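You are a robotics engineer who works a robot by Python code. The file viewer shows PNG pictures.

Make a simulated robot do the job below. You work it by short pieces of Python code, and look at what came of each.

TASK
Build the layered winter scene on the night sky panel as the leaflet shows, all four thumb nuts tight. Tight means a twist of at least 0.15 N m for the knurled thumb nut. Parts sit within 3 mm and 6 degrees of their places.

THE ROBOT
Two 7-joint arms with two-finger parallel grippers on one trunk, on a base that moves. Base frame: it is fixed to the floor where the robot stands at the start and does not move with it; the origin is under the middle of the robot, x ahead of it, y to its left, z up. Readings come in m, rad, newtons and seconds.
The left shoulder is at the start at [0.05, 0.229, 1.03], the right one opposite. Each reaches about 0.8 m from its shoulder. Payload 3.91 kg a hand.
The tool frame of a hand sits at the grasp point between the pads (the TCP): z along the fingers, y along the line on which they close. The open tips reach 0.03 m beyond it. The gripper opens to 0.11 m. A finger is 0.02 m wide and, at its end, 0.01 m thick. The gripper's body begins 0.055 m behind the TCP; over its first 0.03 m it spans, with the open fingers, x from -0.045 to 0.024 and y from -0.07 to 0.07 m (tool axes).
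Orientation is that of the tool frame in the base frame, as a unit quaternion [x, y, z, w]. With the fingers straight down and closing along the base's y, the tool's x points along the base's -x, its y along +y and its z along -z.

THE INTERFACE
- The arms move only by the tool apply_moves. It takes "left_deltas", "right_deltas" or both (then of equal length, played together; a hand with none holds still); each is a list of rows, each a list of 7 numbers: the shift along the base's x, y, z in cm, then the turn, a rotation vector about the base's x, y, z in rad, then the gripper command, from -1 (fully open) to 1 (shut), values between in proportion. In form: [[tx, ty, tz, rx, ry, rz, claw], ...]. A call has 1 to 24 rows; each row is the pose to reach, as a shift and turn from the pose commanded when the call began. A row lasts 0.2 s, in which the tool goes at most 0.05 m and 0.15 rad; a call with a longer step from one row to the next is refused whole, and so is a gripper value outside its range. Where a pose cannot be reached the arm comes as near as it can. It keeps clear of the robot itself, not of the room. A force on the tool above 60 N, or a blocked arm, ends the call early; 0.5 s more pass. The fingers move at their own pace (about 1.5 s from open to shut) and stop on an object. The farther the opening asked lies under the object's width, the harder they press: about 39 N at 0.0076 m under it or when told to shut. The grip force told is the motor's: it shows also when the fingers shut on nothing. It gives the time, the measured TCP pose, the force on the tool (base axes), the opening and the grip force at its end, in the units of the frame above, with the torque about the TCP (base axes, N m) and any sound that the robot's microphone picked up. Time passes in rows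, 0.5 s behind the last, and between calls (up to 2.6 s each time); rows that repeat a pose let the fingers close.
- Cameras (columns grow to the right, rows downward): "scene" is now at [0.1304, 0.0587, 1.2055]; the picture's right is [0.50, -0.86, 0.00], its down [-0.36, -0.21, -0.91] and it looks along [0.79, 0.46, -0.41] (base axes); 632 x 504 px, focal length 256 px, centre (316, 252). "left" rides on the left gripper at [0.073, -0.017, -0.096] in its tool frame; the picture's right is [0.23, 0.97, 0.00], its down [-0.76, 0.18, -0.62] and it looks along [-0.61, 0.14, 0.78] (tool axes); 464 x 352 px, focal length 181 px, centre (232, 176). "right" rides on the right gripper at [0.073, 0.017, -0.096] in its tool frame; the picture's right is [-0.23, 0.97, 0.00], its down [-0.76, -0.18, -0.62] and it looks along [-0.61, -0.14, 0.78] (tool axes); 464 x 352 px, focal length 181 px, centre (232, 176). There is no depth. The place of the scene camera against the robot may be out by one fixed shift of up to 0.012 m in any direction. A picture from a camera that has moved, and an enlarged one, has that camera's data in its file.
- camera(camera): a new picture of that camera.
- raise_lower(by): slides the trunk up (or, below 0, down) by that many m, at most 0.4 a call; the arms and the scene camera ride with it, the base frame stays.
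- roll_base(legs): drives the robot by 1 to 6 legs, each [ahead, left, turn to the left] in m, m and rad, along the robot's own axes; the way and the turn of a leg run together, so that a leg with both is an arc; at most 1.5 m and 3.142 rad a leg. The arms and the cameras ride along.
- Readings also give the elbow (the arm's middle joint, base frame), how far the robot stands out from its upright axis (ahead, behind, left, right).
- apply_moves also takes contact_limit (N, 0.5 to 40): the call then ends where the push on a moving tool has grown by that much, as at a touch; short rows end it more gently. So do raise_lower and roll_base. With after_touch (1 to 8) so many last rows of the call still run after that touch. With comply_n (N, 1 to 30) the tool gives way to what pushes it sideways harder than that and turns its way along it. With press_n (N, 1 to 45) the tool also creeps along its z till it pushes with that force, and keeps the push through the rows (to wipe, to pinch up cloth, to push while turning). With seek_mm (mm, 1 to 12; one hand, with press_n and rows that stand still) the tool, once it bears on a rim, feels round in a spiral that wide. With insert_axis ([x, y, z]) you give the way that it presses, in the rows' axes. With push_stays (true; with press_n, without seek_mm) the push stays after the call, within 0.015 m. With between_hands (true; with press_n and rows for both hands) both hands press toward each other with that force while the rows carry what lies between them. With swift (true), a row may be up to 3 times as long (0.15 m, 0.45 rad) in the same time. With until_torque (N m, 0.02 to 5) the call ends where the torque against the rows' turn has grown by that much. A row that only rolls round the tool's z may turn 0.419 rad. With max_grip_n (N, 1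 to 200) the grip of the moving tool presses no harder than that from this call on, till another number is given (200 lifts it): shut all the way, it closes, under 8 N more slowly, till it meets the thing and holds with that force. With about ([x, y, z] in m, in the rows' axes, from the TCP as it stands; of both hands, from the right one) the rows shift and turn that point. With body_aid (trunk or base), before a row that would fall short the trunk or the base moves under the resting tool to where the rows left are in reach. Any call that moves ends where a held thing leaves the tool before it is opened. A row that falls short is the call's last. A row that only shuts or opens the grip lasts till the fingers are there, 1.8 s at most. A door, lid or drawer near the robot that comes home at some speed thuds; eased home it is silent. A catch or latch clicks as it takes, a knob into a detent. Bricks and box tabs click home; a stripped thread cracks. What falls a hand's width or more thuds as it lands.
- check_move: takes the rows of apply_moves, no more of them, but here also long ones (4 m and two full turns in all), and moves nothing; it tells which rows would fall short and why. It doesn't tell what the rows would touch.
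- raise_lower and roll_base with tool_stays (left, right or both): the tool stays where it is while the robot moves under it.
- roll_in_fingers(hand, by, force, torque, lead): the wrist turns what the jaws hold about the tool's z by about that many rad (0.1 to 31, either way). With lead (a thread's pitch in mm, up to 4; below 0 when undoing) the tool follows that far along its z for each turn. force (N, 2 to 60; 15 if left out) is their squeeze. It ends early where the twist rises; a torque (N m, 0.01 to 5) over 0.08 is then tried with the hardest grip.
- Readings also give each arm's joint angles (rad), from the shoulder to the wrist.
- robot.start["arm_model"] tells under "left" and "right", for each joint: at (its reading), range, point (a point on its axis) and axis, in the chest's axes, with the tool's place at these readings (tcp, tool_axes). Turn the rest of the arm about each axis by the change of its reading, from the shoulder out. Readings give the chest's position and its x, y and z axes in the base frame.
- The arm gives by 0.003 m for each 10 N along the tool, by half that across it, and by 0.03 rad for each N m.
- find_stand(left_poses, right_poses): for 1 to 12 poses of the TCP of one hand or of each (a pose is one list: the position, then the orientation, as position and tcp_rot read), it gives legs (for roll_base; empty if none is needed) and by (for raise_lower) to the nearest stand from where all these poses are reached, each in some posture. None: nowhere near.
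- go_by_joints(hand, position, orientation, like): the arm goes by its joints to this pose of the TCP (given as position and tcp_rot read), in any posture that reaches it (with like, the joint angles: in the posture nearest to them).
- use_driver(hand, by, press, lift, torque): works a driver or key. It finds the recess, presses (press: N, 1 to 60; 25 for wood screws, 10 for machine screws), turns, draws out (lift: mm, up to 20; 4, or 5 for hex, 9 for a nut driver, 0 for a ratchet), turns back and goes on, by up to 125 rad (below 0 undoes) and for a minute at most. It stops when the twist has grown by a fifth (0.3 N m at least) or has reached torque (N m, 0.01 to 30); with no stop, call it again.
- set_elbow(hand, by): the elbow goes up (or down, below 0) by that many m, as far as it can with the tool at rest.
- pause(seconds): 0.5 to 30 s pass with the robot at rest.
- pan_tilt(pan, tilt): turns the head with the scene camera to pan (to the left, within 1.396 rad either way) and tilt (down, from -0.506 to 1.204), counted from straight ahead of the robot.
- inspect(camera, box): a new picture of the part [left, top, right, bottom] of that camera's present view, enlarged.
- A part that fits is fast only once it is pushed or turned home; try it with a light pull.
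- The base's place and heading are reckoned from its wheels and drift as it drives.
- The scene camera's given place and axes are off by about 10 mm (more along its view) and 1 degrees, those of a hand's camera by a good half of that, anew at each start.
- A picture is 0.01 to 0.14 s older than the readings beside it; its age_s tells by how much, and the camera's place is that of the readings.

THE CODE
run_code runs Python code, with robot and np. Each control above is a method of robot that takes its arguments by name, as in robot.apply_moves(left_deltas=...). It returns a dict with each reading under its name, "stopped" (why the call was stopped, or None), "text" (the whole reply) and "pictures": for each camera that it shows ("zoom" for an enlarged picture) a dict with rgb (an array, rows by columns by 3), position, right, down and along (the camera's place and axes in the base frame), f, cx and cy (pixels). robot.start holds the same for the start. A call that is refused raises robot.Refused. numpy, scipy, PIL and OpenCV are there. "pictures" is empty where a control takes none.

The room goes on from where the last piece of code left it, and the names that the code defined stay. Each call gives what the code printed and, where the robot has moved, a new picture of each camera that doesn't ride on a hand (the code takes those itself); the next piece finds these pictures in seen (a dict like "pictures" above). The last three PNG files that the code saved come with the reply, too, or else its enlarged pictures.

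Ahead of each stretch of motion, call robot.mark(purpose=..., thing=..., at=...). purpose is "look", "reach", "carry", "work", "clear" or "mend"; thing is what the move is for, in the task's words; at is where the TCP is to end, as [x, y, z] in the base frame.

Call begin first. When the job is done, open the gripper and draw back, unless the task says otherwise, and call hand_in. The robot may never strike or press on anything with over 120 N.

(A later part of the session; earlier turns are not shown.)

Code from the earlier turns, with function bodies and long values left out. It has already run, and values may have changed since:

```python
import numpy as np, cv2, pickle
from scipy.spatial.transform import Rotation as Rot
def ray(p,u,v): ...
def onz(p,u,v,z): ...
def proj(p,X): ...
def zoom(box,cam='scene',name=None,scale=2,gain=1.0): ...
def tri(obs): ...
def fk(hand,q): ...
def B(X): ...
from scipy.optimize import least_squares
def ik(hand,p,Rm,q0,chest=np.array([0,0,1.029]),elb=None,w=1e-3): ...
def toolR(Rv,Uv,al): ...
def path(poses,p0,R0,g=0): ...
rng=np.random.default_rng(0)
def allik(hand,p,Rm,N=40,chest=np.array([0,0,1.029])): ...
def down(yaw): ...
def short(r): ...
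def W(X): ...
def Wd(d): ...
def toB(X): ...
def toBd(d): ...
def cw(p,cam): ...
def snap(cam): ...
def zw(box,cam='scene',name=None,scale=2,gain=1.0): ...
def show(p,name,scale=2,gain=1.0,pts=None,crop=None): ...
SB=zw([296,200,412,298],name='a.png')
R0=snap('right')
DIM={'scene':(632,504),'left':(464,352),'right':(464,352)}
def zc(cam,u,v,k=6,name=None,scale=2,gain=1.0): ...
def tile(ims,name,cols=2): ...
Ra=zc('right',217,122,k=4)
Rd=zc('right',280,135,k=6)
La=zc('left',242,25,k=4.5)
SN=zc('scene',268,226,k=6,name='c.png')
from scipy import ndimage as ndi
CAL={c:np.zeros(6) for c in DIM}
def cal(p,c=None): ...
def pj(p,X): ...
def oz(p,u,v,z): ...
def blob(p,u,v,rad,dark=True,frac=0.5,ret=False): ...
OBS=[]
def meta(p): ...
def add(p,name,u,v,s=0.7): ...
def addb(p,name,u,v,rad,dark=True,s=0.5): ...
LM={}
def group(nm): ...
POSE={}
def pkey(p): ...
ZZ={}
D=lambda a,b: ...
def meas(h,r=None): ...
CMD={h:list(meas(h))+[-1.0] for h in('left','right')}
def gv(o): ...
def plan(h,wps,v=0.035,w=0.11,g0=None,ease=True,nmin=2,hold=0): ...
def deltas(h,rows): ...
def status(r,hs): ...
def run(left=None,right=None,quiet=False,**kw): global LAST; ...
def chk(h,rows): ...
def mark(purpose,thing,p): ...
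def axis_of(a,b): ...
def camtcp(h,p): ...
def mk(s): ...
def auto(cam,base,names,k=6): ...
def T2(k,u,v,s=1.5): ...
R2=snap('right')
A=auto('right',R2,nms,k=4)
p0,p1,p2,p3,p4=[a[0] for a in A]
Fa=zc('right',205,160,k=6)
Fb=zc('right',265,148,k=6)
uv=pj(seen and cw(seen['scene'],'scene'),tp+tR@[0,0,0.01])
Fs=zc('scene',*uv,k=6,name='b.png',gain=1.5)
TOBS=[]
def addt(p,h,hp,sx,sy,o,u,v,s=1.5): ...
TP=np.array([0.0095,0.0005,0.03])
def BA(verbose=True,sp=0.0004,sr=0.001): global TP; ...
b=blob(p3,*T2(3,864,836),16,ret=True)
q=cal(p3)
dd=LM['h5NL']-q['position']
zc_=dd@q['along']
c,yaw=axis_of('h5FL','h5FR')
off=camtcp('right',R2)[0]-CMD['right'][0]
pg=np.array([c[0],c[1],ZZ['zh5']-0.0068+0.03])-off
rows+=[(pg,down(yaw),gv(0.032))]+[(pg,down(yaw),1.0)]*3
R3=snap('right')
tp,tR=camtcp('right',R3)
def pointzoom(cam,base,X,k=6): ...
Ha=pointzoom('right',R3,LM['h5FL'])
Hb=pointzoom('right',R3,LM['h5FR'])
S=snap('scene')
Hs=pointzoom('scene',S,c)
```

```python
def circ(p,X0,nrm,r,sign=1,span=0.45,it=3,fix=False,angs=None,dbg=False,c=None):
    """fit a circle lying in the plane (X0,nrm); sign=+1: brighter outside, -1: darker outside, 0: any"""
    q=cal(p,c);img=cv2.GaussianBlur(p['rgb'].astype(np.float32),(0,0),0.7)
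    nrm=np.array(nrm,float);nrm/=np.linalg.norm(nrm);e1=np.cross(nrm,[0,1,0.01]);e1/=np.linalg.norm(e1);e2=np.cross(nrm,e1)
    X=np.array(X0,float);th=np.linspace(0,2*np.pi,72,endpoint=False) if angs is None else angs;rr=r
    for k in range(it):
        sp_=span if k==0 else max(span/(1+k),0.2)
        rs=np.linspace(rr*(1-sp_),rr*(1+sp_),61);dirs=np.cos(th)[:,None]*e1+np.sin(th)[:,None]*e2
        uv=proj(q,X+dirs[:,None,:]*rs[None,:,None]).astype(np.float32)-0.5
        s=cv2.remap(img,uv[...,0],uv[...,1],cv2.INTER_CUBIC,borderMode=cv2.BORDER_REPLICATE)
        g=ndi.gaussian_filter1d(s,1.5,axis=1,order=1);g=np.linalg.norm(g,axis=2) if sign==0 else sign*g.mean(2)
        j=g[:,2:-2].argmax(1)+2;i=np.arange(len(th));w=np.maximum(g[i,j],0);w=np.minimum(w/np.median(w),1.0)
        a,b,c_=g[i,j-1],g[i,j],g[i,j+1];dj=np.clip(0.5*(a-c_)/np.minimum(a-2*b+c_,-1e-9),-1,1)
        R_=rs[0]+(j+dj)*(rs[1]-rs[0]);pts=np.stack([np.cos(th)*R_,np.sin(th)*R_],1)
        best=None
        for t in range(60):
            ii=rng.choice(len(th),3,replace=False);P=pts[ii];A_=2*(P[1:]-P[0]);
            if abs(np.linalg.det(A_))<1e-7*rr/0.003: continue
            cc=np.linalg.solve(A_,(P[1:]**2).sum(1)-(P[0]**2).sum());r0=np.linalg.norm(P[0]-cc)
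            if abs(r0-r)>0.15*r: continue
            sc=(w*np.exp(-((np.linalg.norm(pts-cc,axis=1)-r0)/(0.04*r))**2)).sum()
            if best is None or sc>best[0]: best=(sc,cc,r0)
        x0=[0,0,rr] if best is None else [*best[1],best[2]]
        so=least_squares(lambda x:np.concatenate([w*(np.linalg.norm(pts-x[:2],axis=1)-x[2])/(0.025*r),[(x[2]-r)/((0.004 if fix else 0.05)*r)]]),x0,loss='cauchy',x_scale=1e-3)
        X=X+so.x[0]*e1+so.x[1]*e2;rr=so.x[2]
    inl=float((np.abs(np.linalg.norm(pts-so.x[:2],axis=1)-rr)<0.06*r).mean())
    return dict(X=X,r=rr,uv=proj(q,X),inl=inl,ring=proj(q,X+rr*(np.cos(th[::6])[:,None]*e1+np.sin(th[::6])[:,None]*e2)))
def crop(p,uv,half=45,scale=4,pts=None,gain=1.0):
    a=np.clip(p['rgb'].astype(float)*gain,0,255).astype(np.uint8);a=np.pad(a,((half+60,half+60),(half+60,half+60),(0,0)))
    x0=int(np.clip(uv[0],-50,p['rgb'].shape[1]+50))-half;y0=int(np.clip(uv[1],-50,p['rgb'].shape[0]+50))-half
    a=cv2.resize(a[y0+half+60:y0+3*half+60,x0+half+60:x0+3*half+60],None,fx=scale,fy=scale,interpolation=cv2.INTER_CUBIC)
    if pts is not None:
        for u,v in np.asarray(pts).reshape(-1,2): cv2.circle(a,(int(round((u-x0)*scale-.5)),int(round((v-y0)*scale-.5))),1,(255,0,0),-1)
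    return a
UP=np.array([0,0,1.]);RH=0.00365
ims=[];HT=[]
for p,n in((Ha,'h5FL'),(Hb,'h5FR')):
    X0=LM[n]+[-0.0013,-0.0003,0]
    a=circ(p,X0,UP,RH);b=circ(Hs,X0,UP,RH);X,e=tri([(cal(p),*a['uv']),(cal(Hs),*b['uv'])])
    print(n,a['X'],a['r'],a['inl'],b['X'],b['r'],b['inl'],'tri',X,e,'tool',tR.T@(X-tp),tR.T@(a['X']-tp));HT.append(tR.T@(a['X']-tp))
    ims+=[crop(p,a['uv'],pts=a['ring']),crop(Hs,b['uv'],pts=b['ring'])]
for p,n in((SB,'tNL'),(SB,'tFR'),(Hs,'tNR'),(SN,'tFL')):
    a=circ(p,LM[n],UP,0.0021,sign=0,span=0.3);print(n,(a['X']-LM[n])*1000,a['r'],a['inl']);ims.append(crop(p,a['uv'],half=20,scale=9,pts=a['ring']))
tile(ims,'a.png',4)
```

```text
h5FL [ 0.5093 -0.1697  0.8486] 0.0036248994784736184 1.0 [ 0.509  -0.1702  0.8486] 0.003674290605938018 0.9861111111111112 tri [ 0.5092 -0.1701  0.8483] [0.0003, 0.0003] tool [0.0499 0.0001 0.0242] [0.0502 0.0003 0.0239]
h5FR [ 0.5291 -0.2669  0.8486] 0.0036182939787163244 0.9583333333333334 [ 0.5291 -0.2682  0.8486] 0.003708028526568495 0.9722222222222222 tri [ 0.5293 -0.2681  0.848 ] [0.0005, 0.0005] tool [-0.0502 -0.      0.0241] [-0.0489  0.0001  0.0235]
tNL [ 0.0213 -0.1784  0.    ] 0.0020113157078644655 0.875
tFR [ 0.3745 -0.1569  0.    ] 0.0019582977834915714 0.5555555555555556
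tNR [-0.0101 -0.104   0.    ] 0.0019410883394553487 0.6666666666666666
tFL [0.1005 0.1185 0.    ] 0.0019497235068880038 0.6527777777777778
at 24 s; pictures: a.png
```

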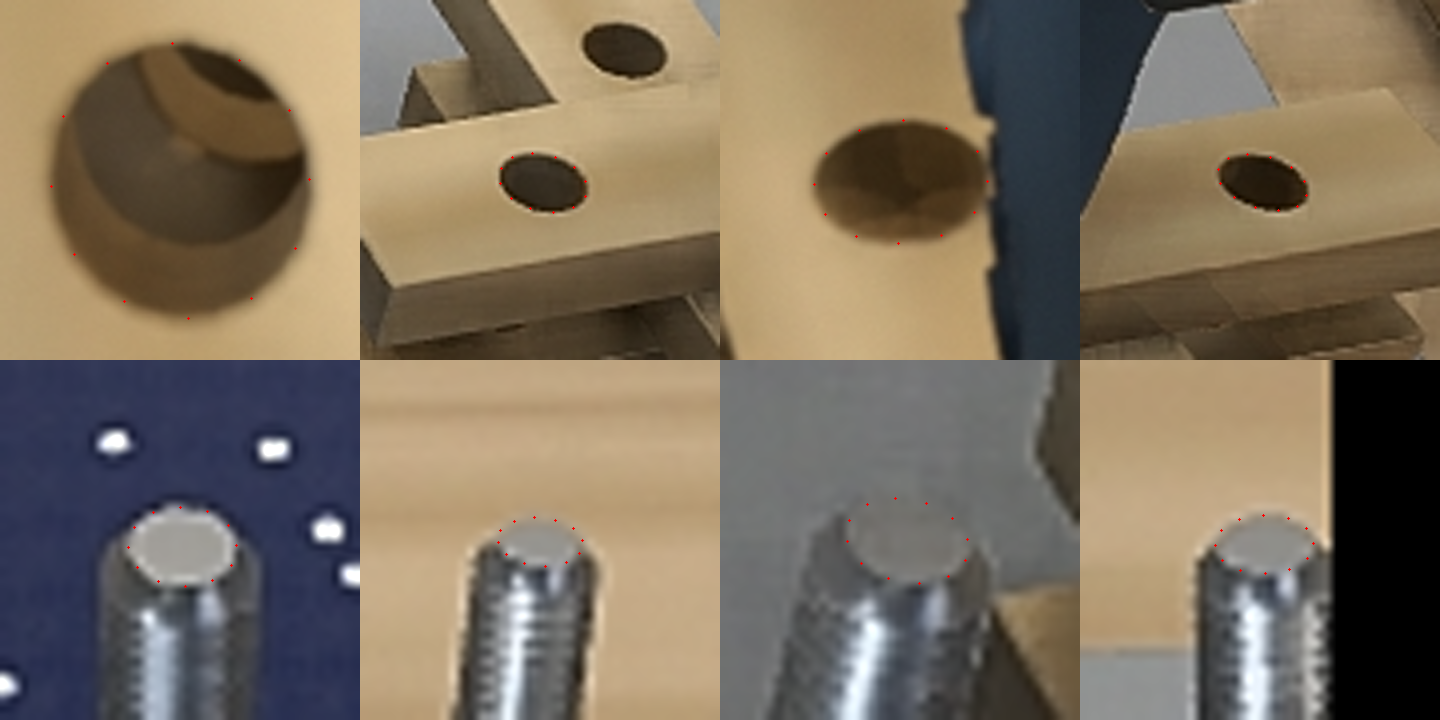

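```python
HT=np.array([[0.05,0.0001,0.0241],[-0.0501,0.0,0.0241]])
def true(h):
    p=snap(h);return camtcp(h,p)+(p,)
def fit2(local,world,Rg):
    """yaw+xy so that the tool-frame points lie over the world points; Rg gives the tilt"""
    a=(np.asarray(local)@Rg.T);b=np.asarray(world);ac=a-a.mean(0);bc=b-b.mean(0)
    th=np.arctan2((ac[:,0]*bc[:,1]-ac[:,1]*bc[:,0]).sum(),(ac[:,0]*bc[:,0]+ac[:,1]*bc[:,1]).sum())
    Rn=Rot.from_euler('z',th).as_matrix()@Rg
    return b.mean(0)-(np.asarray(local)@Rn.T).mean(0),Rn
def tocmd(h,p,Rm,tp,tR):
    """command that should give the true pose (p,Rm), from the present command-to-truth offset"""
    return p-(tp-CMD[h][0]),Rm@tR.T@CMD[h][1]
pT,RT=fit2(HT,[LM['tFL'],LM['tFR']],down(np.pi/2));pT=pT+[0,0,0.008+0.005]
pc,Rc_=tocmd('right',pT,RT,tp,tR);p0_=CMD['right'][0]
mark('carry','spacer (step 2, first)',pT-[0,0,0.0735])
rows=plan('right',[(p0_+[0,0,0.045],CMD['right'][1],1),(p0_+[0.012,0.02,0.075],CMD['right'][1],1),(pc+[-0.005,-0.015,0.016],Rc_,1),(pc,Rc_,1)],v=0.03)
print(len(rows),chk('right',rows))
r=run(right=rows)
tp,tR,R4=true('right');print('true-target',(tp-pT)*1000,Rot.from_matrix(tR@RT.T).as_rotvec()*1000)
S=snap('scene');Hs=pointzoom('scene',S,pT-[0,0,0.03]);Ha=pointzoom('right',R4,tp+tR@HT[0]);Hb=pointzoom('right',R4,tp+tR@HT[1])
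tile([show(Ha,None,1.5,pts=[pj(Ha,tp+tR@HT[0]),pj(Ha,LM['tFL'])]),show(Hb,None,1.5,pts=[pj(Hb,tp+tR@HT[1]),pj(Hb,LM['tFR'])])],'a.png');show(Hs,'b.png',2,pts=[pj(Hs,X) for X in(LM['tFL'],LM['tFR'],tp+tR@HT[0],tp+tR@HT[1])])
show(R4,'c.png',3,pts=[pj(R4,LM[n]) for n in LM if n[0] in 'tcm'])
```

```text
11 every row is in reach
right p [ 0.5824 -0.0469  0.9361] err mm [-1.   2.3  1.3] rot mrad [-1.2  3.5 -1.1] F [-0.1  0.5 -0.3] T [ 0.03 -0.01  0.02] open 0.0169 22.3 elbow [ 0.352 -0.244  1.143] q [ 1.79  0.11 -1.87  0.93 -1.23  1.49 -0.93]
t 26.3 chest [ 0.0013 -0.0006  1.0813] stopped None
  | right joints allow a turn about the tool's z of: [4.014, -2.094]
  | stops so far: 1
true-target [0.8556 0.1091 1.6948] [-5.8172  2.1337  0.1643]
at 26 s; pictures: scene, a.png, b.png, c.png
```

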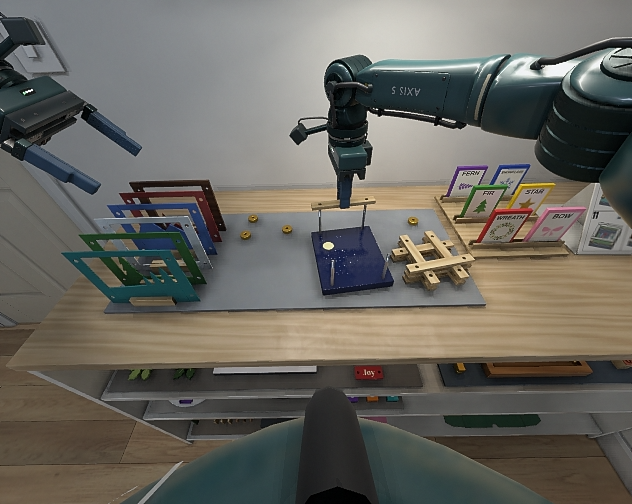

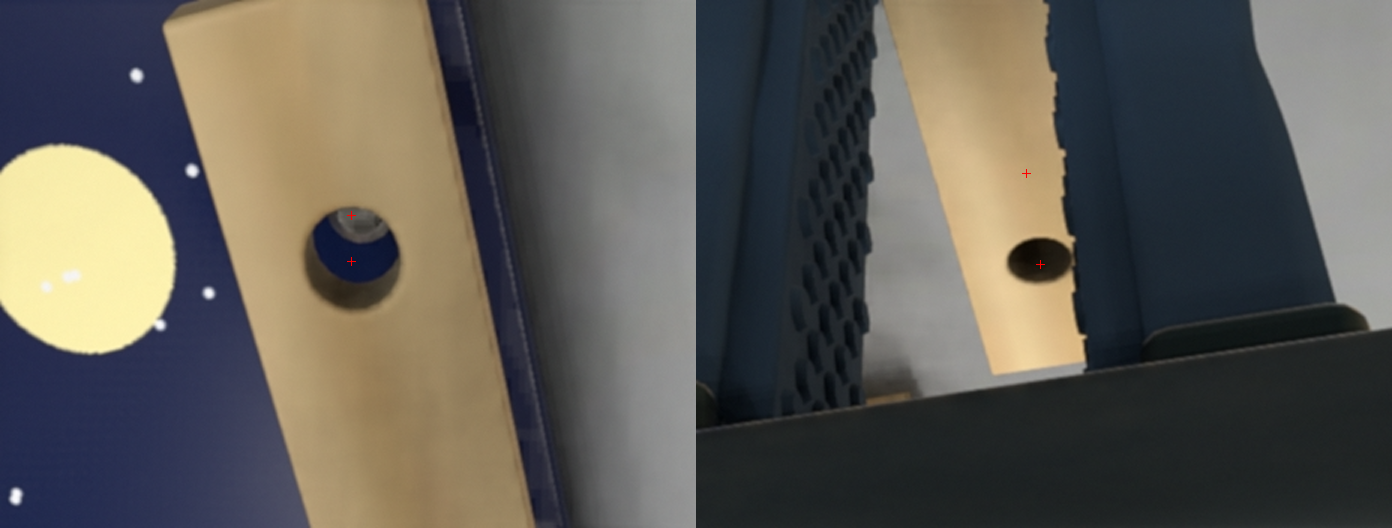

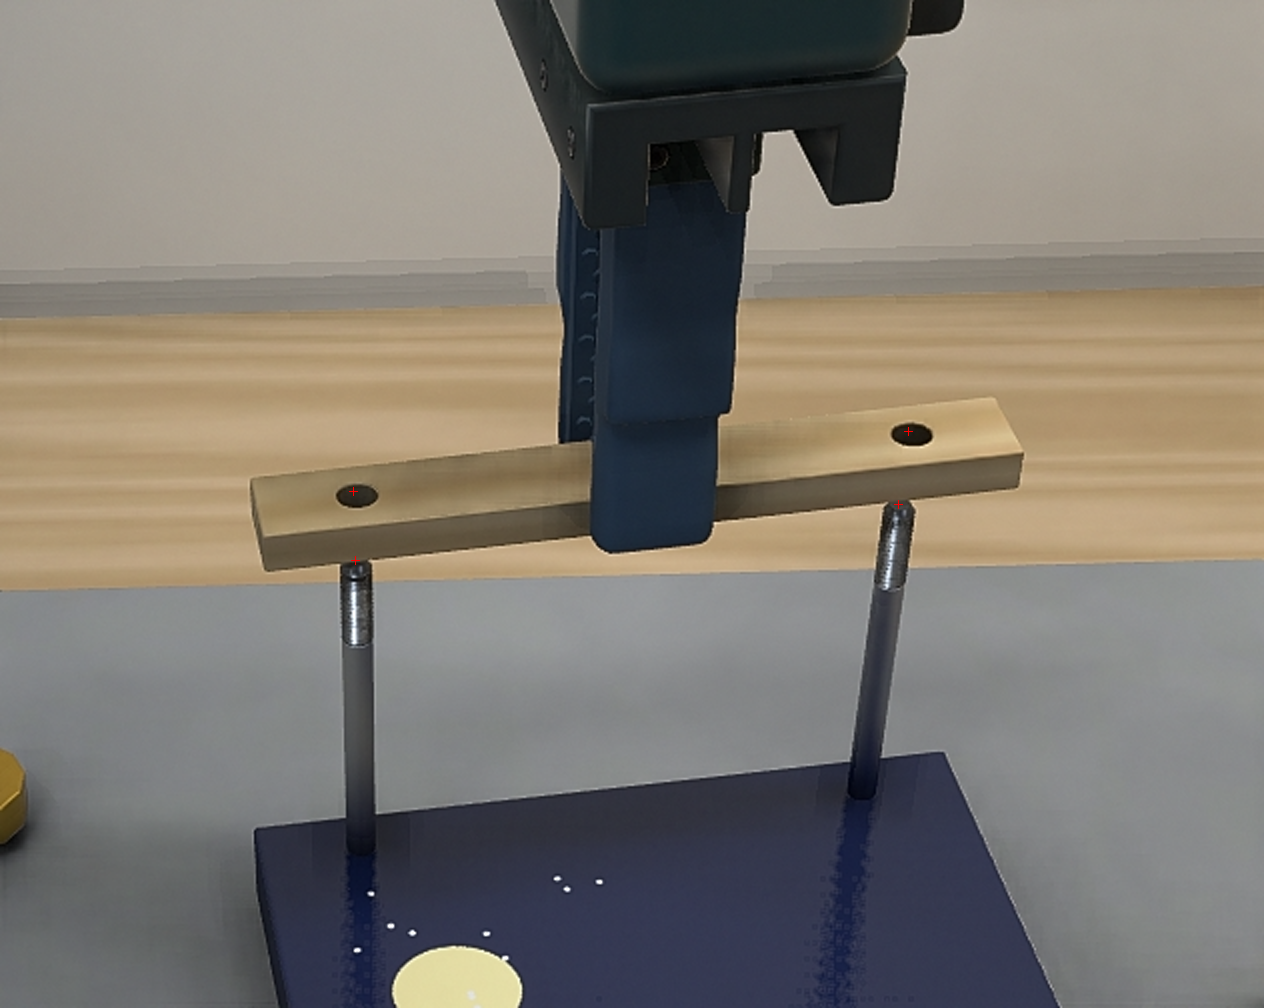

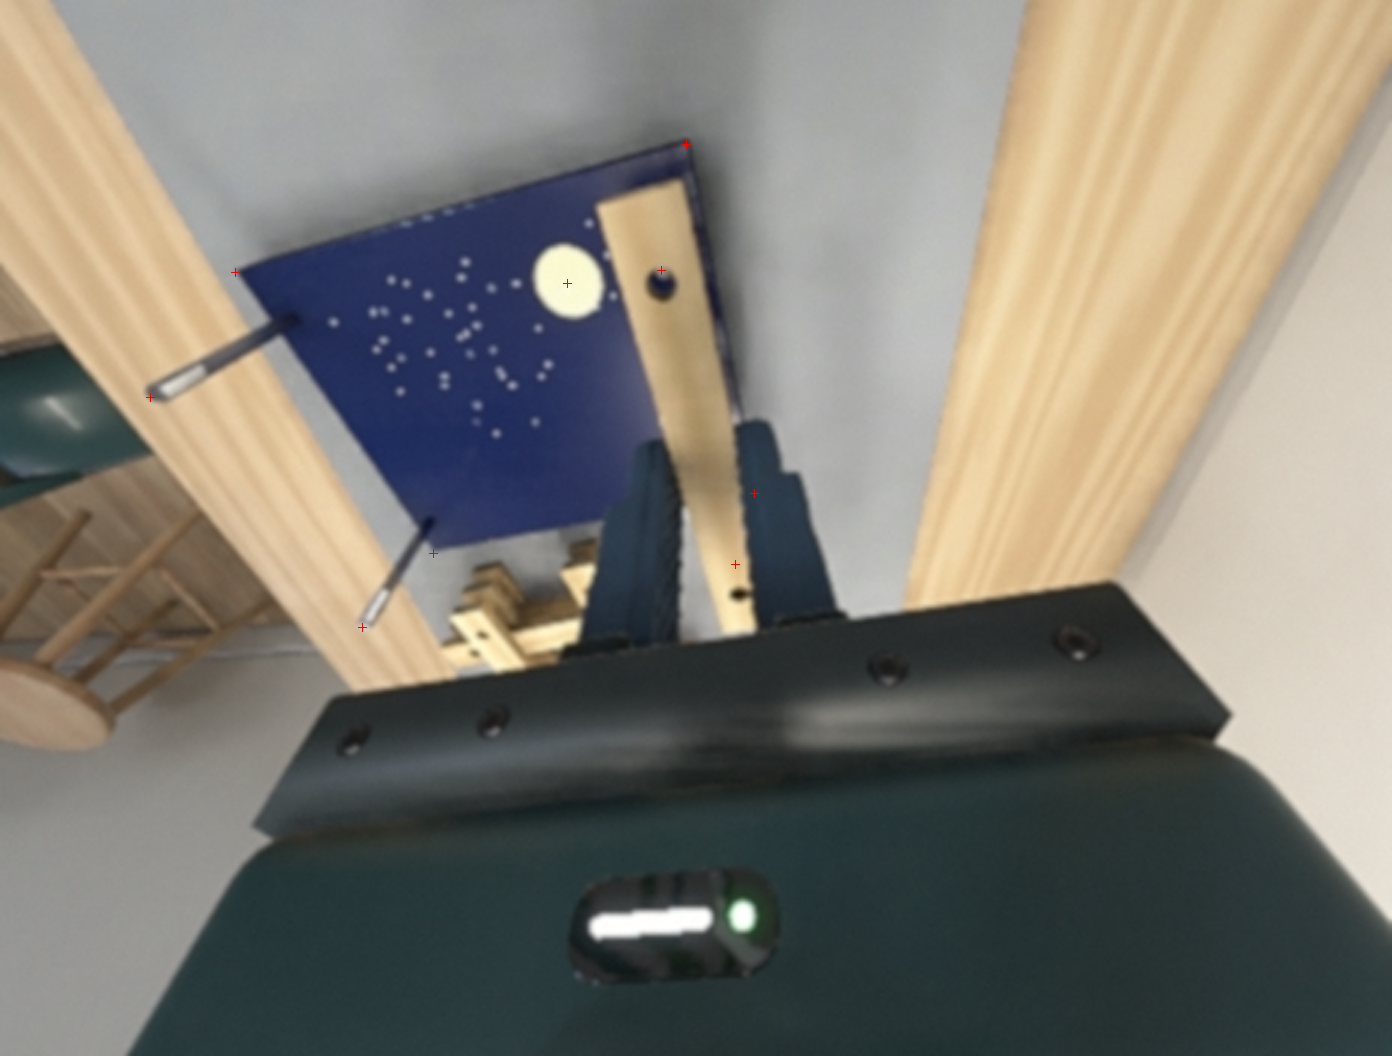

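```python
def stars(p,thr=60):
    g=p['rgb'].astype(np.float32).min(2);bg=cv2.medianBlur(g.astype(np.uint8),21).astype(np.float32);d=cv2.GaussianBlur(g-bg,(0,0),0.8)
    lab,n=ndi.label(d>thr*0.6);out=[]
    for i,sl in enumerate(ndi.find_objects(lab)):
        m=lab[sl]==i+1
        if d[sl][m].max()<thr or m.sum()>150 or max(m.shape)>1.9*min(m.shape)+1: continue
        yy,xx=np.nonzero(m);w=d[sl][m]-thr*0.5;out.append([sl[1].start+(xx*w).sum()/w.sum()+.5,sl[0].start+(yy*w).sum()/w.sum()+.5])
    return np.array(out).reshape(-1,2)
def inbase(X,m=0.008):
    o=LM['cNL'];a=LM['cNR']-o;b=LM['cFL']-o;s=(X-o)@a/np.linalg.norm(a);t=(X-o)@b/np.linalg.norm(b)
    return m<s<np.linalg.norm(a)-m and m<t<np.linalg.norm(b)-m
st=stars(SB);SX=[oz(SB,u,v,ZZ['zbase']) for u,v in st]
keep=[i for i,X in enumerate(SX) if inbase(X) and min(np.linalg.norm(X-Y) for j,Y in enumerate(SX) if j!=i)>0.004 and np.linalg.norm(X-LM['moon'])>0.015 and abs(st[i][0]-206)>12 and st[i][0]<400]
keep=keep[::2];print(len(st),len(keep))
for k,i in enumerate(keep): LM['s%d'%k]=SX[i];add(SB,'s%d'%k,*st[i],0.4)
SNM=['s%d'%k for k in range(len(keep))]
def addstars(p,tol=0.002,thr=50):
    st=stars(p,thr);n=0
    if len(st)==0: return 0
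    X=np.array([oz(p,u,v,ZZ['zbase']) for u,v in st])
    for nm in SNM:
        d=np.linalg.norm(X-LM[nm],axis=1)
        if d.min()<tol and (len(d)<2 or np.sort(d)[1]>tol*1.5): add(p,nm,*st[d.argmin()],0.4);n+=1
    return n
Hm=zc('right',160,112,k=4);Hn=pointzoom('right',R4,LM['tNL']);Ho=pointzoom('right',R4,LM['tNR']);Hc=pointzoom('right',R4,LM['cFL'])
print([addstars(p) for p in (Ra,La,Hm,Hs)])
ims=[]
for p,n in((Ha,'tFL'),(Hn,'tNL'),(Ho,'tNR')):
    a=circ(p,LM[n]+[0.0008,0,0],UP,0.002,sign=0,span=0.3);print(n,(a['X']-LM[n])*1000,a['r'],a['inl']);ims.append(crop(p,a['uv'],half=45,scale=4,pts=a['ring']))
    if a['inl']>0.5: add(p,n,*a['uv'],1.0)
a=circ(Hm,LM['moon'],UP,0.012,sign=-1,span=0.2);print('moon',(a['X']-LM['moon'])*1000,a['r'],a['inl']);add(Hm,'moon',*a['uv'],0.5)
ims.append(crop(Hm,a['uv'],half=90,scale=2,pts=a['ring']))
tile(ims,'a.png',4)
for p,n in((SB,'tNL'),(SB,'tFR'),(SB,'tFL'),(SB,'tNR')):
    a=circ(p,LM[n],UP,0.002,sign=0,span=0.3);print(n,(a['X']-LM[n])*1000,a['r'],a['inl'])
BA(sp=0.0006,sr=0.0015)
for k,v in POSE.items(): print(k[:4],(v*1000).round(1))
```

```text
83 15
[9, 11, 13, 3]
tFL [ 0.5555 -0.6863  0.    ] 0.0015110738944701563 0.5833333333333334
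tNL [0.9163 0.3374 0.    ] 0.001930292675674718 0.9027777777777778
tNR [0.9488 0.6247 0.    ] 0.0019760653294798904 0.7916666666666666
moon [0.5218 0.2394 0.    ] 0.012124901914920721 0.9722222222222222
tNL [ 0.0186 -0.1653  0.    ] 0.001997799376580579 0.8472222222222222
tFR [ 0.3892 -0.1687  0.    ] 0.001960059072434166 0.4861111111111111
tFL [0.099  0.0351 0.    ] 0.001961550362274151 0.5138888888888888
tNR [-0.0085 -0.1332  0.    ] 0.0019792364868532514 0.8194444444444444
scene [ -3.8  -2.7  -5.6   7.5 -13.5  21.5] sd [1.1 0.9 1.1 1.5 1.9 1.9]
left [-1.2 -3.5 -1.3  0.1  3.8 -4. ] sd [1.4 1.3 1.5 2.8 2.3 2.7]
right [ -3.3  -0.6 -10.4   3.6  -0.4  -1.2] sd [0.3 0.4 0.8 1.4 1.7 1.7]
{'zbase': 0.8285, 'zh4': 0.8405, 'zh5': 0.8485, 'znut': 0.8215, 'zpan': 0.9486, 'ztip': 0.8968} rms 0.41 n 153 TP [0.0098 0.0009 0.03  ] K rms [0.27 0.11 0.14 0.97 0.42 0.31]
bad [('right', 'tFR', [-0.6, 2.2]), ('right', 'tFL', [-0.5, -3.6])] tool [[-0.6, 0.5], [1.0, -0.7], [-0.4, 1.0], [0.1, -0.8], [0.7, -0.1], [-0.4, 0.5], [-0.0, -0.7]]
tFL [0.5762 0.0014 0.8968] [0.5 0.5 0.7]
tFR [ 0.5895 -0.0974  0.8968] [0.5 0.4 0.7]
tNL [ 0.4279 -0.0183  0.8967] [0.5 0.5 0.7]
tNR [ 0.4412 -0.1176  0.8968] [0.4 0.4 0.7]
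('left', np.float64(0.5193), np.float64(0.3374), np.float64(1.1807)) [-0.  -0.1 -0.   0.   0.1 -0.1]
('right', np.float64(0.3463), np.float64(0.0182), np.float64(1.2827)) [-0.3 -0.1 -0.1  1.8 -0.9  0.2]
('scene', np.float64(0.13), np.float64(0.0003), np.float64(1.215)) [-0.   0.  -0.   0.1  0.   0.3]
('right', np.float64(0.43), np.float64(-0.0556), np.float64(1.158)) [ 0.6 -0.1  0.2  0.2  0.2  0.5]
('right', np.float64(0.523), np.float64(-0.1425), np.float64(1.0151)) [ 0.   0.1 -0.1  0.5 -0.   0. ]
('scene', np.float64(0.1299), np.float64(0.0004), np.float64(1.2151)) [ 0.1 -0.   0.  -0.1 -0.  -0.1]
('right', np.float64(0.5904), np.float64(0.0271), np.float64(1.0316)) [-0.2 -0.2 -0.3 -2.   0.7 -0.6]
('scene', np.float64(0.1299), np.float64(0.0005), np.float64(1.2162)) [-0.1 -0.  -0.   0.1 -0.1  0. ]
at 26 s; pictures: a.png
```

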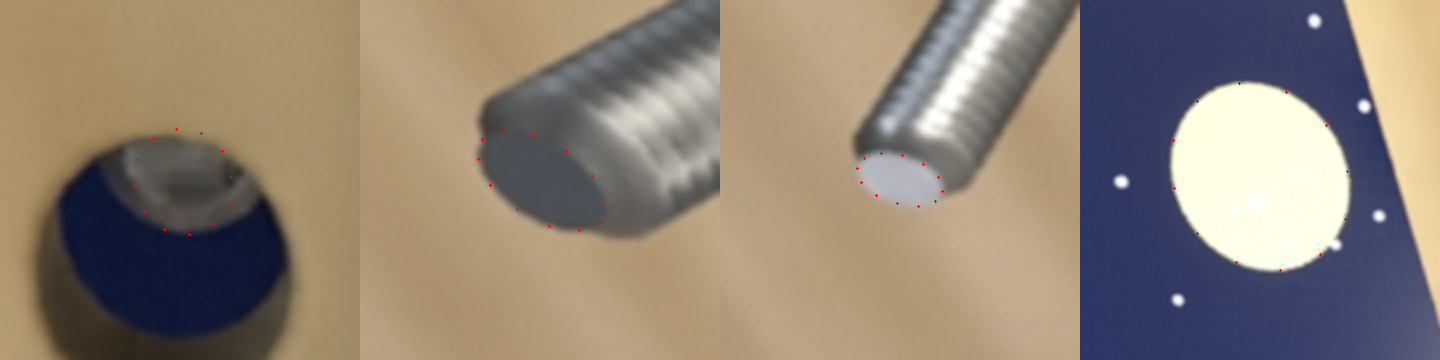

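```python
OBS[:]=[o for o in OBS if not(o[1]=='tFL' and pkey(o[0])==pkey(Ha))]
BA(False,sp=0.0006,sr=0.002)
def ck(p): return CAL[p['cam']]+POSE.get(pkey(p),np.zeros(6))
Xs=[]
for i,(p,n) in enumerate(((Ha,'tFL'),(Hb,'tFR'))):
    X0=tp+tR@HT[i]
    a=circ(p,X0,UP,RH,c=ck(p));b=circ(Hs,X0,UP,RH,c=ck(Hs));X,e=tri([(cal(p,ck(p)),*a['uv']),(cal(Hs,ck(Hs)),*b['uv'])])
    print(n,'pred',(X0-LM[n])*1000,'hand',(a['X']-LM[n])*1000,'scene',(b['X']-LM[n])*1000,'tri',(X-LM[n])*1000,e,a['inl'],b['inl']);Xs.append(X)
print((POSE[pkey(Ha)]*1000).round(1),[LM[n] for n in('tNL','tNR','tFL','tFR')],np.linalg.norm(Xs[0]-Xs[1]))
```

```text
tFL pred [ 0.5353  0.0888 14.859 ] hand [ 0.4432  0.0521 14.859 ] scene [-1.1325 -0.2626 14.859 ] tri [ 0.3567 -0.2423 13.8148] [0.0, 0.0] 1.0 0.9166666666666666
tFR pred [ 0.4858 -0.119  15.4401] hand [ 0.2479  0.1703 15.4401] scene [-0.434  -0.3426 15.4401] tri [ 0.2773 -0.4628 14.9069] [0.0001, 0.0001] 0.9722222222222222 0.8055555555555556
[-0.2  0.1 -0.1 -0.6  0.   0.3] [array([ 0.4277, -0.0185,  0.8966]), array([ 0.4412, -0.1177,  0.8966]), array([0.5761, 0.0017, 0.8966]), array([ 0.5896, -0.0973,  0.8966])] 0.10011256478377145
at 26 s; pictures: none, as the robot has not moved
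```

```python
dz=np.mean([X[2] for X in Xs])-(ZZ['zbase']+0.008);print(dz)
p0_=CMD['right'][0]+[-0.0001,0.0003,0];Rc_=Rot.from_rotvec([0.005,-0.001,0]).as_matrix()@CMD['right'][1]
rows=plan('right',[(p0_-[0,0.0001,0.004],Rc_,1),(p0_-[0,0.0001,dz+0.0005],Rc_,1)],v=0.005,ease=False)
r=run(right=rows,contact_limit=4)
tp,tR,R5=true('right');print(tp,tp+tR@HT[0],tp+tR@HT[1])
S=snap('scene');Hs=pointzoom('scene',S,tp-[0,0,0.01]);show(Hs,'b.png',2,pts=[pj(Hs,X) for X in(LM['tFL'],LM['tFR'],LM['moon'],tp+tR@HT[0],tp+tR@HT[1])])
```

```text
0.07458998620372492
right p [ 0.5801 -0.0492  0.861 ] err mm [0. 0. 0.] rot mrad [0. 0. 0.] F [-0.4 -0.2  0.1] T [-0.02 -0.04 -0.02] open 0.0169 23.1 elbow [ 0.361 -0.242  1.105] q [ 1.67  0.11 -1.91  0.94 -1.29  1.37 -0.92]
t 30.3 chest [ 0.0012 -0.0006  1.0813] stopped stopped in row 16 (right hand): the force on the tool changed by as much as was asked; the commanded pose now lies on the row's line, as far along as the tool got
  | right joints allow a turn about the tool's z of: [4.014, -2.094]
  | stops so far: 1
  | stopped in row 16 (right hand): the force on the tool changed by as much as was asked; the commanded pose now lies on the row's line, as far along as the tool got
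[ 0.5821 -0.048   0.8617] [0.5755 0.0017 0.8377] [ 0.5888 -0.0976  0.8375]
at 30 s; pictures: scene, b.png
```

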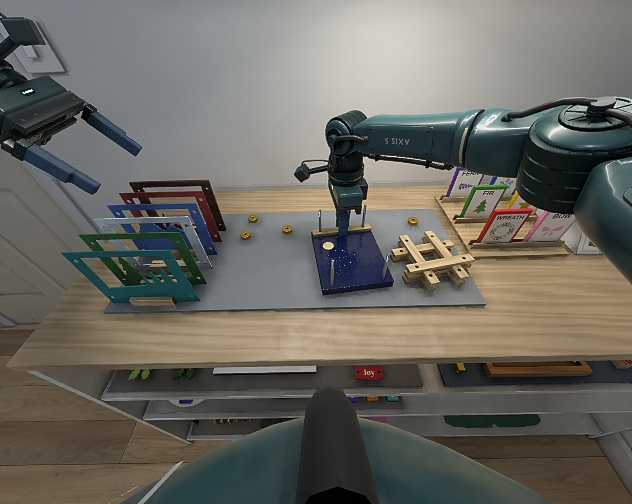

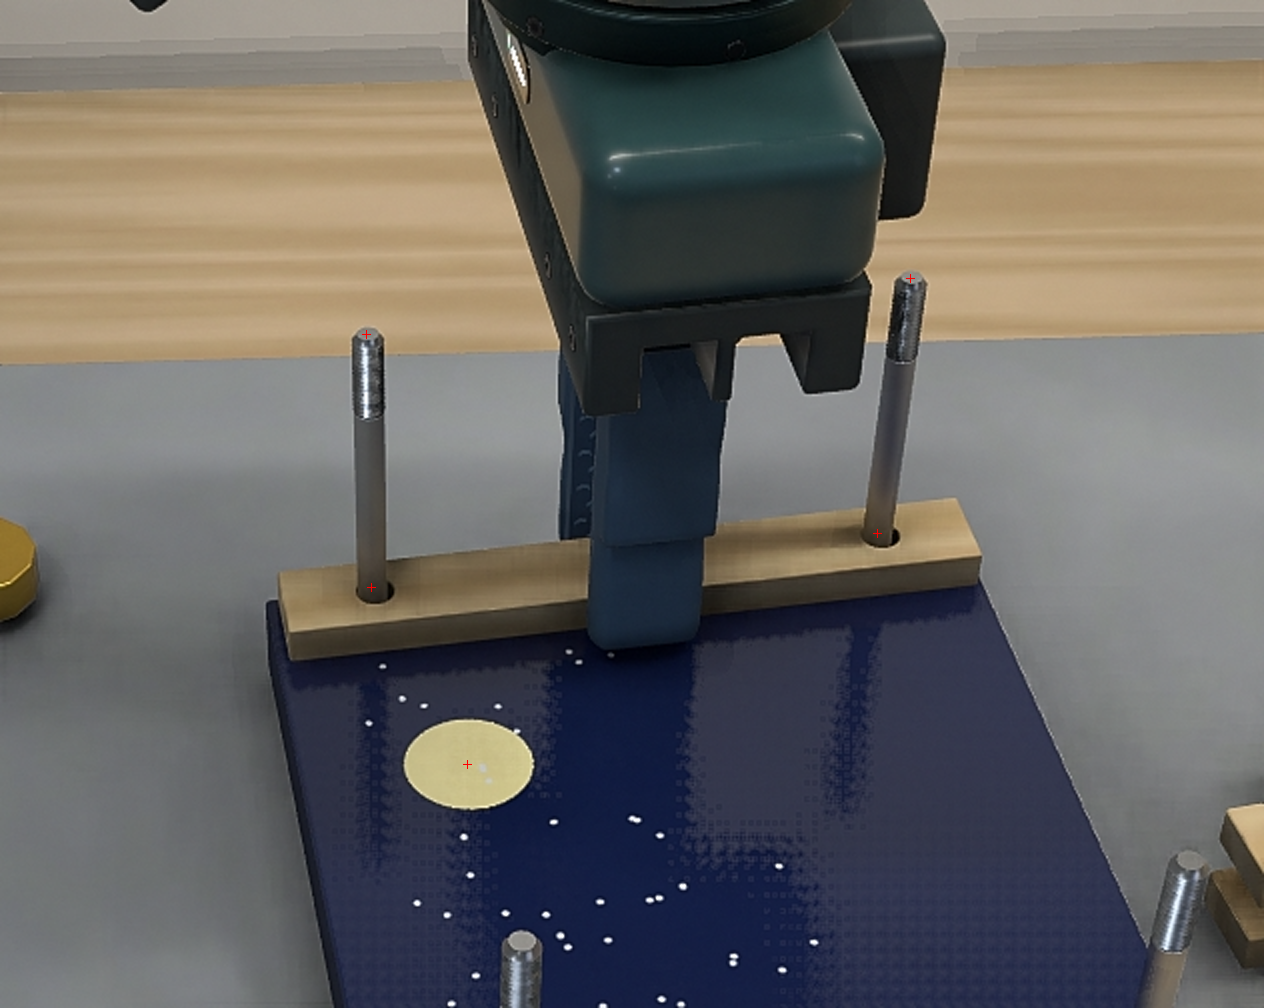

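```python
def sync(h):
    tp,tR,p=true(h);CMD[h][0]=tp.copy();CMD[h][1]=tR.copy();return tp,tR,p
def release_up(h,o,z):
    p,Rm,_=CMD[h]
    return [(p,Rm,gv(o))]*2,[(np.array([p[0],p[1],z]),Rm,gv(o))]
def to_spacer(c,yaw,ztop,zsafe=0.945,o=0.034,label=''):
    p,Rm,g=CMD['right'];pg=np.array([c[0],c[1],ztop-0.0062+0.03]);Rg=down(yaw)
    mark('clear','spacer just laid',[p[0],p[1],zsafe])
    run(right=[(p,Rm,gv(0.03))]*2+plan('right',[(np.array([p[0],p[1],zsafe]),Rm,gv(0.03))],v=0.03)[:-1],quiet=True) if False else None
    pre=[(p,Rm,gv(0.03))]*2
    up=np.array([p[0],p[1],zsafe]);d=pg-up;d[2]=0;d/=np.linalg.norm(d)
    mark('reach',label,pg)
    rows=pre+plan('right',[(up-[0,0,0.008],Rm,gv(0.03)),(up+d*0.015+[0,0,0.006],Rm,gv(o)),(np.array([pg[0],pg[1],zsafe])-d*0.025,Rg,gv(o)),(pg+[0,0,0.035],Rg,gv(o)),(pg,Rg,gv(o))],v=0.035)
    return rows+[rows[-1]]
def grip(h,n=25):
    p,Rm,_=CMD[h];return run(**{h:[(p,Rm,1.0)]*3},max_grip_n=n)
sync('right')
c,yaw=axis_of('h5NL','h5NR')
rows=to_spacer(c,yaw,ZZ['zh5'],label='spacer (step 2, second)');print(len(rows),chk('right',rows))
r=run(right=rows)
tp,tR,R6=sync('right');print('spacer in tool',tR.T@(c-tp))
S=snap('scene');Hs=pointzoom('scene',S,c);show(Hs,'b.png',2,pts=[pj(Hs,LM[n]) for n in('h5NL','h5NR','tNR')])
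```

```text
16 every row is in reach
right p [ 0.4618 -0.2322  0.8736] err mm [-0.1 -1.1  1.5] rot mrad [ 2.5 -3.1  0.3] F [0.1 0.4 0.1] T [ 0.02 -0.02  0.01] open 0.034 0.1 elbow [ 0.264 -0.449  1.134] q [ 1.84  0.85 -1.97  1.8  -1.44  1.33 -0.87]
t 33.9 chest [ 0.0013 -0.0007  1.0808] stopped None
  | right joints allow a turn about the tool's z of: [4.014, -2.094]
  | stops so far: 1
spacer in tool [ 0.0004 -0.0006  0.0254]
at 34 s; pictures: scene, b.png
```

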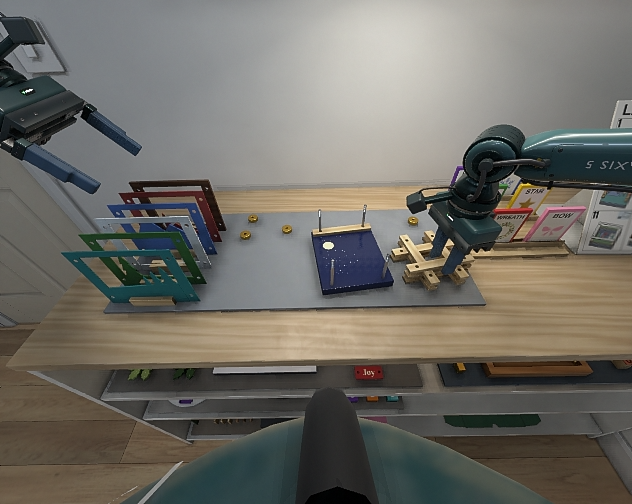

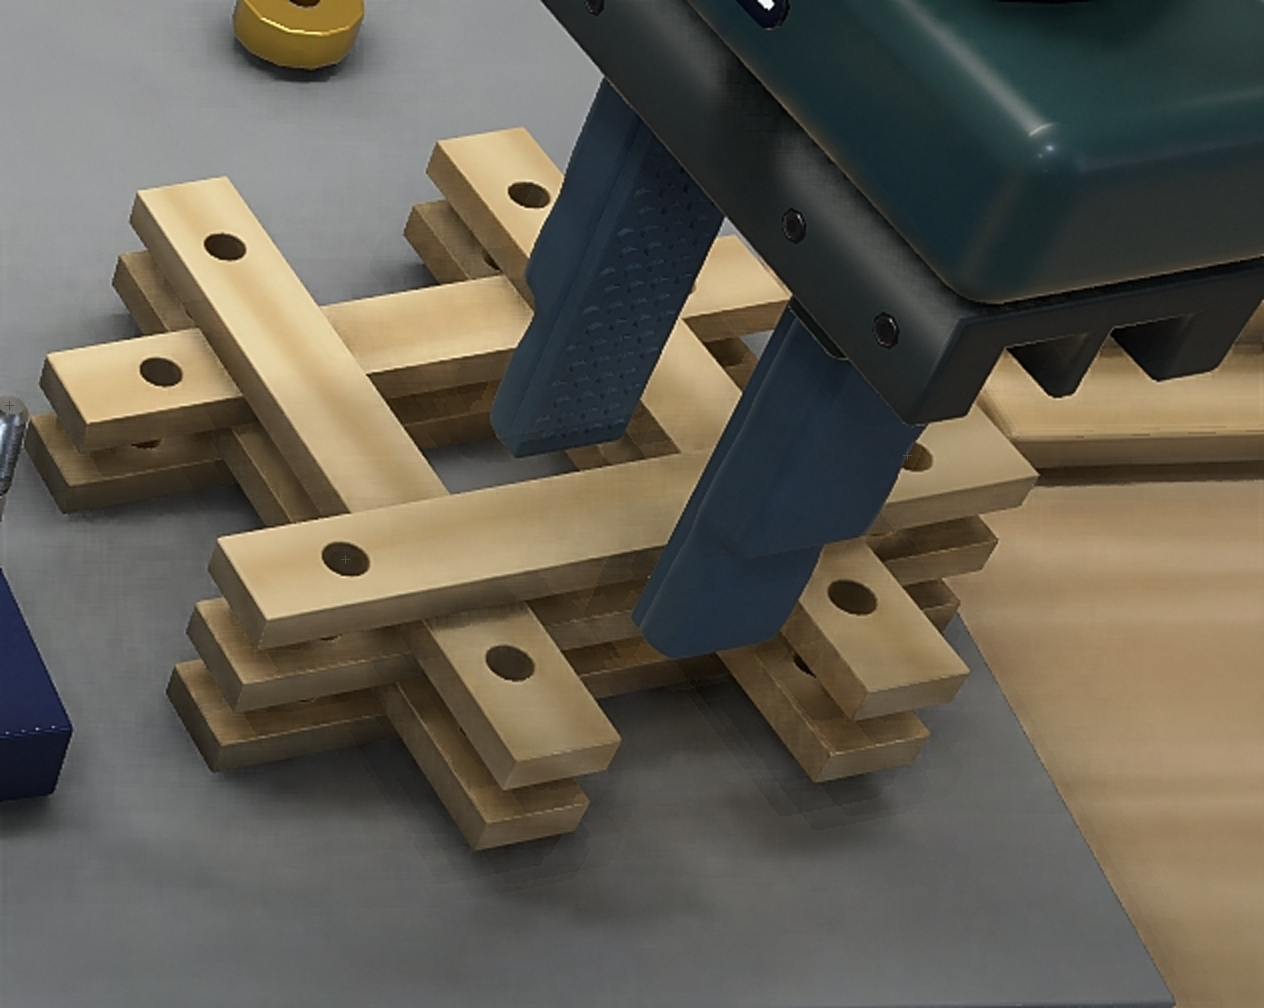

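```python
def held_spacer(tp,tR,base,z0=0.024,x0=0.0,sep=0.1):
    out=[];ps=[]
    for s in (1,-1):
        X0=tp+tR@[s*0.05+x0,0,z0];p=pointzoom('right',base,X0)
        a=circ(p,X0,-tR[:,2],RH,span=0.6);a=circ(p,a['X'],-tR[:,2],RH);out.append(a);ps.append(p)
    o=cal(ps[0])['position'];k=sep/np.linalg.norm(out[0]['X']-out[1]['X'])
    H=np.array([tR.T@(o+k*(a['X']-o)-tp) for a in out])
    print('holes in tool',(H*1000).round(1).tolist(),[round(a['inl'],2) for a in out],[round(a['r']*k*1000,2) for a in out])
    return H,ps,out
def tips(cam,base,names,k=6):
    res={}
    for n in names:
        uv=pj(base,LM[n]);Wp,Hp=DIM[cam]
        if not(6<uv[0]<Wp-6 and 6<uv[1]<Hp-6): continue
        p=zc(cam,uv[0],uv[1],k);a=circ(p,LM[n],UP,0.002,sign=0,span=0.45,fix=True);a=circ(p,a['X'],UP,0.002,sign=0,span=0.25,fix=True);res[n]=(p,a)
    return res
def loc(res,minl=0.5,sp=0.0008,sr=0.002):
    ob=[(p,LM[n],a['uv']) for n,(p,a) in res.items() if a['inl']>=minl and np.linalg.norm(a['X']-LM[n])<0.003]
    if not ob: return None
    cam=ob[0][0]['cam']
    s=least_squares(lambda k:np.concatenate([(proj(cal(p,CAL[cam]+k),X)-uv)/0.8 for p,X,uv in ob]+[k/np.array([sp]*3+[sr]*3)]),np.zeros(6),x_scale=1e-3)
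    return CAL[cam]+s.x
POSTS=('tNL','tNR','tFL','tFR')
def side_posts(side): return ['tFL','tFR'] if side=='far' else ['tNL','tNR']
def carry_spacer(side,H,label,zrest,gap=0.005):
    pT,RT=fit2(H,[LM[n] for n in side_posts(side)],down(np.pi/2));pT=pT+[0,0,0.008+gap]
    p0_,R0_,_=CMD['right'];d=pT-p0_;d[2]=0;d/=np.linalg.norm(d)
    mark('carry',label,[pT[0],pT[1],zrest+0.008+H[:,2].mean()])
    return plan('right',[(p0_+[0,0,0.03],R0_,1),(np.array([p0_[0],p0_[1],0.945])+d*0.012,R0_,1),(pT-d*0.015+[0,0,0.014],RT,1),(pT,RT,1)],v=0.03)
def align_spacer(side,H,name='a.png'):
    tp,tR,Rb_=sync('right');S=snap('scene');mine=side_posts(side);other=[n for n in POSTS if n not in mine]
    rs=tips('scene',S,other);rh=tips('right',Rb_,other)
    print('scene tips',{n:(((a['X']-LM[n])*1000).round(1)[:2].tolist(),round(a['inl'],2)) for n,(p,a) in rs.items()},'hand tips',{n:(((a['X']-LM[n])*1000).round(1)[:2].tolist(),round(a['inl'],2)) for n,(p,a) in rh.items()})
    ch=loc(rh);Hs=pointzoom('scene',S,tp+tR@[0,0,0.04]);Xs=[];ims=[]
    for i,n in enumerate(mine):
        X0=tp+tR@H[i];p=pointzoom('right',Rb_,X0)
        a=circ(p,X0,UP,RH,c=ch);b=circ(Hs,X0,UP,RH,span=0.6);b=circ(Hs,b['X'],UP,RH);X,e=tri([(cal(p,ch),*a['uv']),(cal(Hs),*b['uv'])])
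        print(n,'pred',((X0-LM[n])*1000).round(1),'tri',((X-LM[n])*1000).round(1),e,round(a['inl'],2),round(b['inl'],2));Xs.append(X)
        ims+=[crop(p,a['uv'],pts=np.vstack([a['ring'],proj(cal(p,ch),LM[n])])),crop(Hs,b['uv']+[0,15],pts=np.vstack([b['ring'],pj(Hs,LM[n])]))]
    ims+=[crop(p,a['uv'],half=30,scale=6,pts=a['ring']) for p,a in list(rs.values())+list(rh.values())]
    tile(ims,name,4)
    Hl=np.array([tR.T@(X-tp) for X in Xs]);Rlev=down(np.arctan2(tR[1,0],tR[0,0]))
    pT,RT=fit2(Hl,[LM[n] for n in mine],Rlev);print('correction mm',((pT-tp)*1000).round(1),'mrad',(Rot.from_matrix(RT@tR.T).as_rotvec()*1000).round(1))
    return pT,RT
p_,Rm_,_=CMD['right'];pg=p_+[-0.0005,0,-0.0015]
r=run(right=[(pg,Rm_,gv(0.03))]+[(pg,Rm_,1.0)]*3,max_grip_n=25)
tp,tR,R7=sync('right');H,ps,out=held_spacer(tp,tR,R7)
assert abs(H[:,2].mean()-0.024)<0.003 and abs(H[:,1]).max()<0.001
r=run(right=carry_spacer('near',H,'spacer (step 2, second)',ZZ['zbase']))
pT,RT=align_spacer('near',H)
```

```text
right p [ 0.461  -0.2324  0.8735] err mm [-1.1 -0.9  1.2] rot mrad [0.6 1.  1. ] F [ 0.2  0.5 -0.9] T [ 0.   -0.07 -0.02] open 0.0168 22.7 elbow [ 0.264 -0.448  1.13 ] q [ 1.83  0.85 -1.97  1.8  -1.45  1.33 -0.87]
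t 35.3 chest [ 0.0012 -0.0006  1.0808] stopped None
  | right joints allow a turn about the tool's z of: [4.014, -2.094]
  | stops so far: 1
holes in tool [[50.4, 0.1, 24.2], [-49.6, -0.0, 24.2]] [1.0, 0.99] [np.float64(3.66), np.float64(3.65)]
right p [ 0.4356 -0.0668  0.9322] err mm [ 1.2  1.7 -1.6] rot mrad [0.4 2.8 1.8] F [0.7 0.1 0.3] T [-0.02 -0.   -0.02] open 0.0168 22.9 elbow [ 0.327 -0.343  1.172] q [ 1.91  0.44 -1.86  1.76 -1.29  1.39 -0.46]
t 37.7 chest [-0.0001  0.      1.0822] stopped None
  | right joints allow a turn about the tool's z of: [3.84, -2.443]
  | stops so far: 1
scene tips {'tFL': ([0.3, -0.1], 0.67), 'tFR': ([-0.4, -1.0], 0.46)} hand tips {'tFL': ([-0.4, -0.8], 0.92), 'tFR': ([-1.0, -0.7], 0.83)}
tNL pred [ 1.9  2.1 11.4] tri [ 2.5  2.3 11.3] [0.0001, 0.0001] 1.0 0.99
tNR pred [ 1.5  2.1 11. ] tri [ 2.5  2.4 11.1] [0.0002, 0.0002] 1.0 1.0
correction mm [ -2.6  -2.3 -11.2] mrad [-3.4 -3.7 -0.4]
at 38 s; pictures: scene, a.png
```

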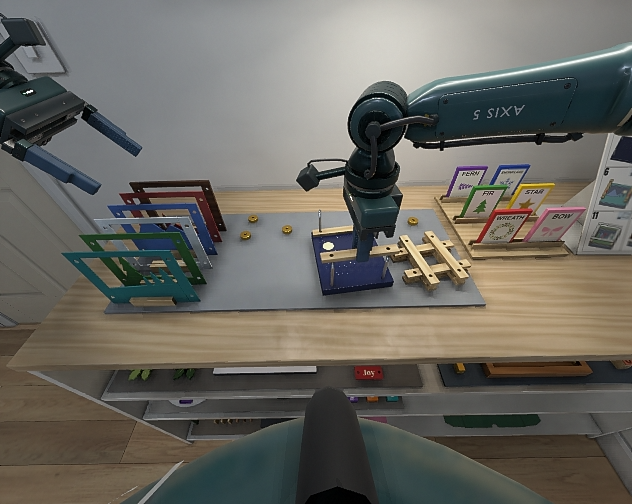

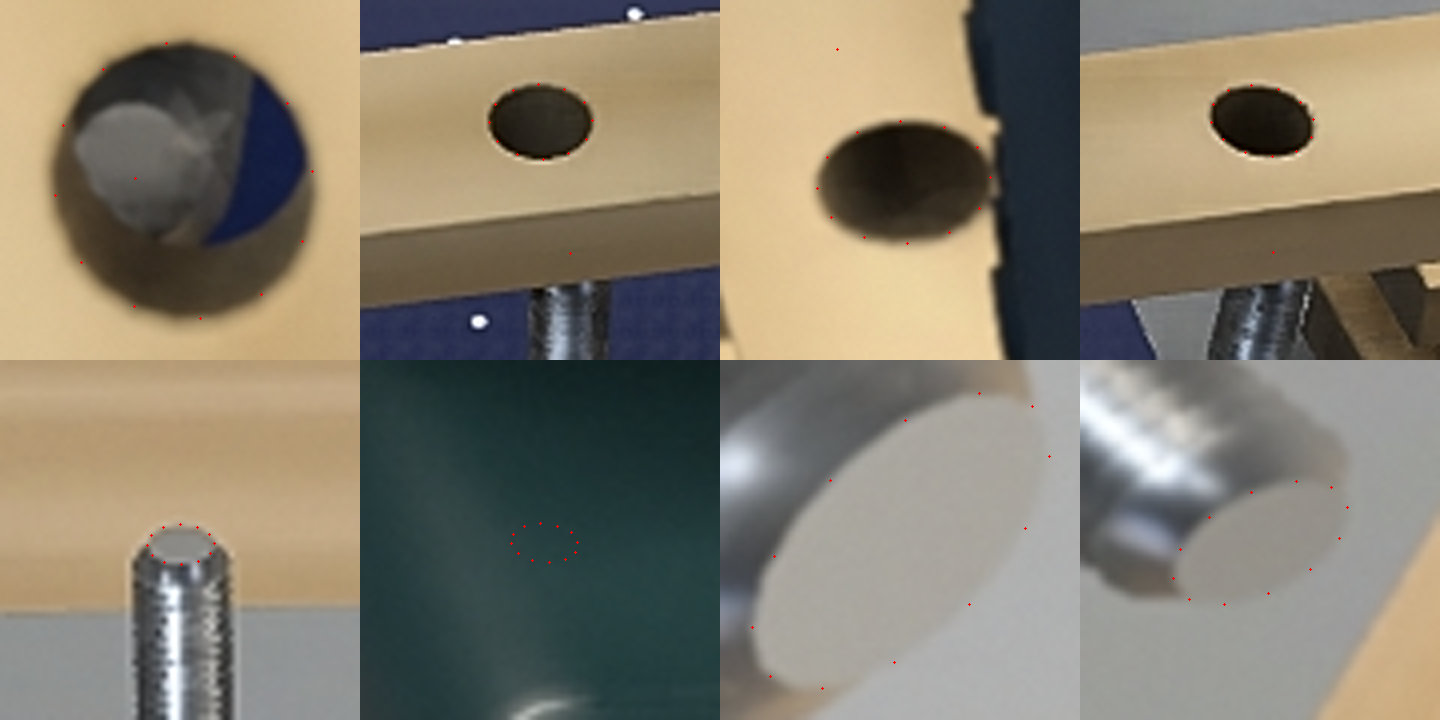

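```python
p_=CMD['right'][0];pn=np.array([pT[0],pT[1]+0.0002,p_[2]-0.001])
r=run(right=[(pn,RT,1.0)])
pT,RT=align_spacer('near',H)
```

```text
right p [ 0.4323 -0.069   0.9317] err mm [-1.4 -0.5  0.7] rot mrad [-6.8 -7.6  5.3] F [-0.1  0.7  0.1] T [-0.01  0.   -0.02] open 0.0168 22.5 elbow [ 0.324 -0.342  1.175] q [ 1.93  0.44 -1.88  1.78 -1.29  1.37 -0.44]
t 38.3 chest [-0.0003  0.0001  1.0823] stopped None
  | right joints allow a turn about the tool's z of: [3.84, -2.443]
  | stops so far: 1
scene tips {'tFL': ([0.3, -0.1], 0.67), 'tFR': ([-0.6, 0.5], 0.42)} hand tips {'tFR': ([-1.3, 0.3], 0.62)}
tNL pred [-0.8  0.1 10. ] tri [-0.2  0.2 10.6] [0.0, 0.0] 1.0 1.0
tNR pred [-0.9  0.2 10.8] tri [-0.1  0.2 11.3] [0.0002, 0.0002] 1.0 1.0
correction mm [  0.3  -0.3 -10.9] mrad [ 7.   6.1 -0.3]
at 38 s; pictures: scene, a.png
```

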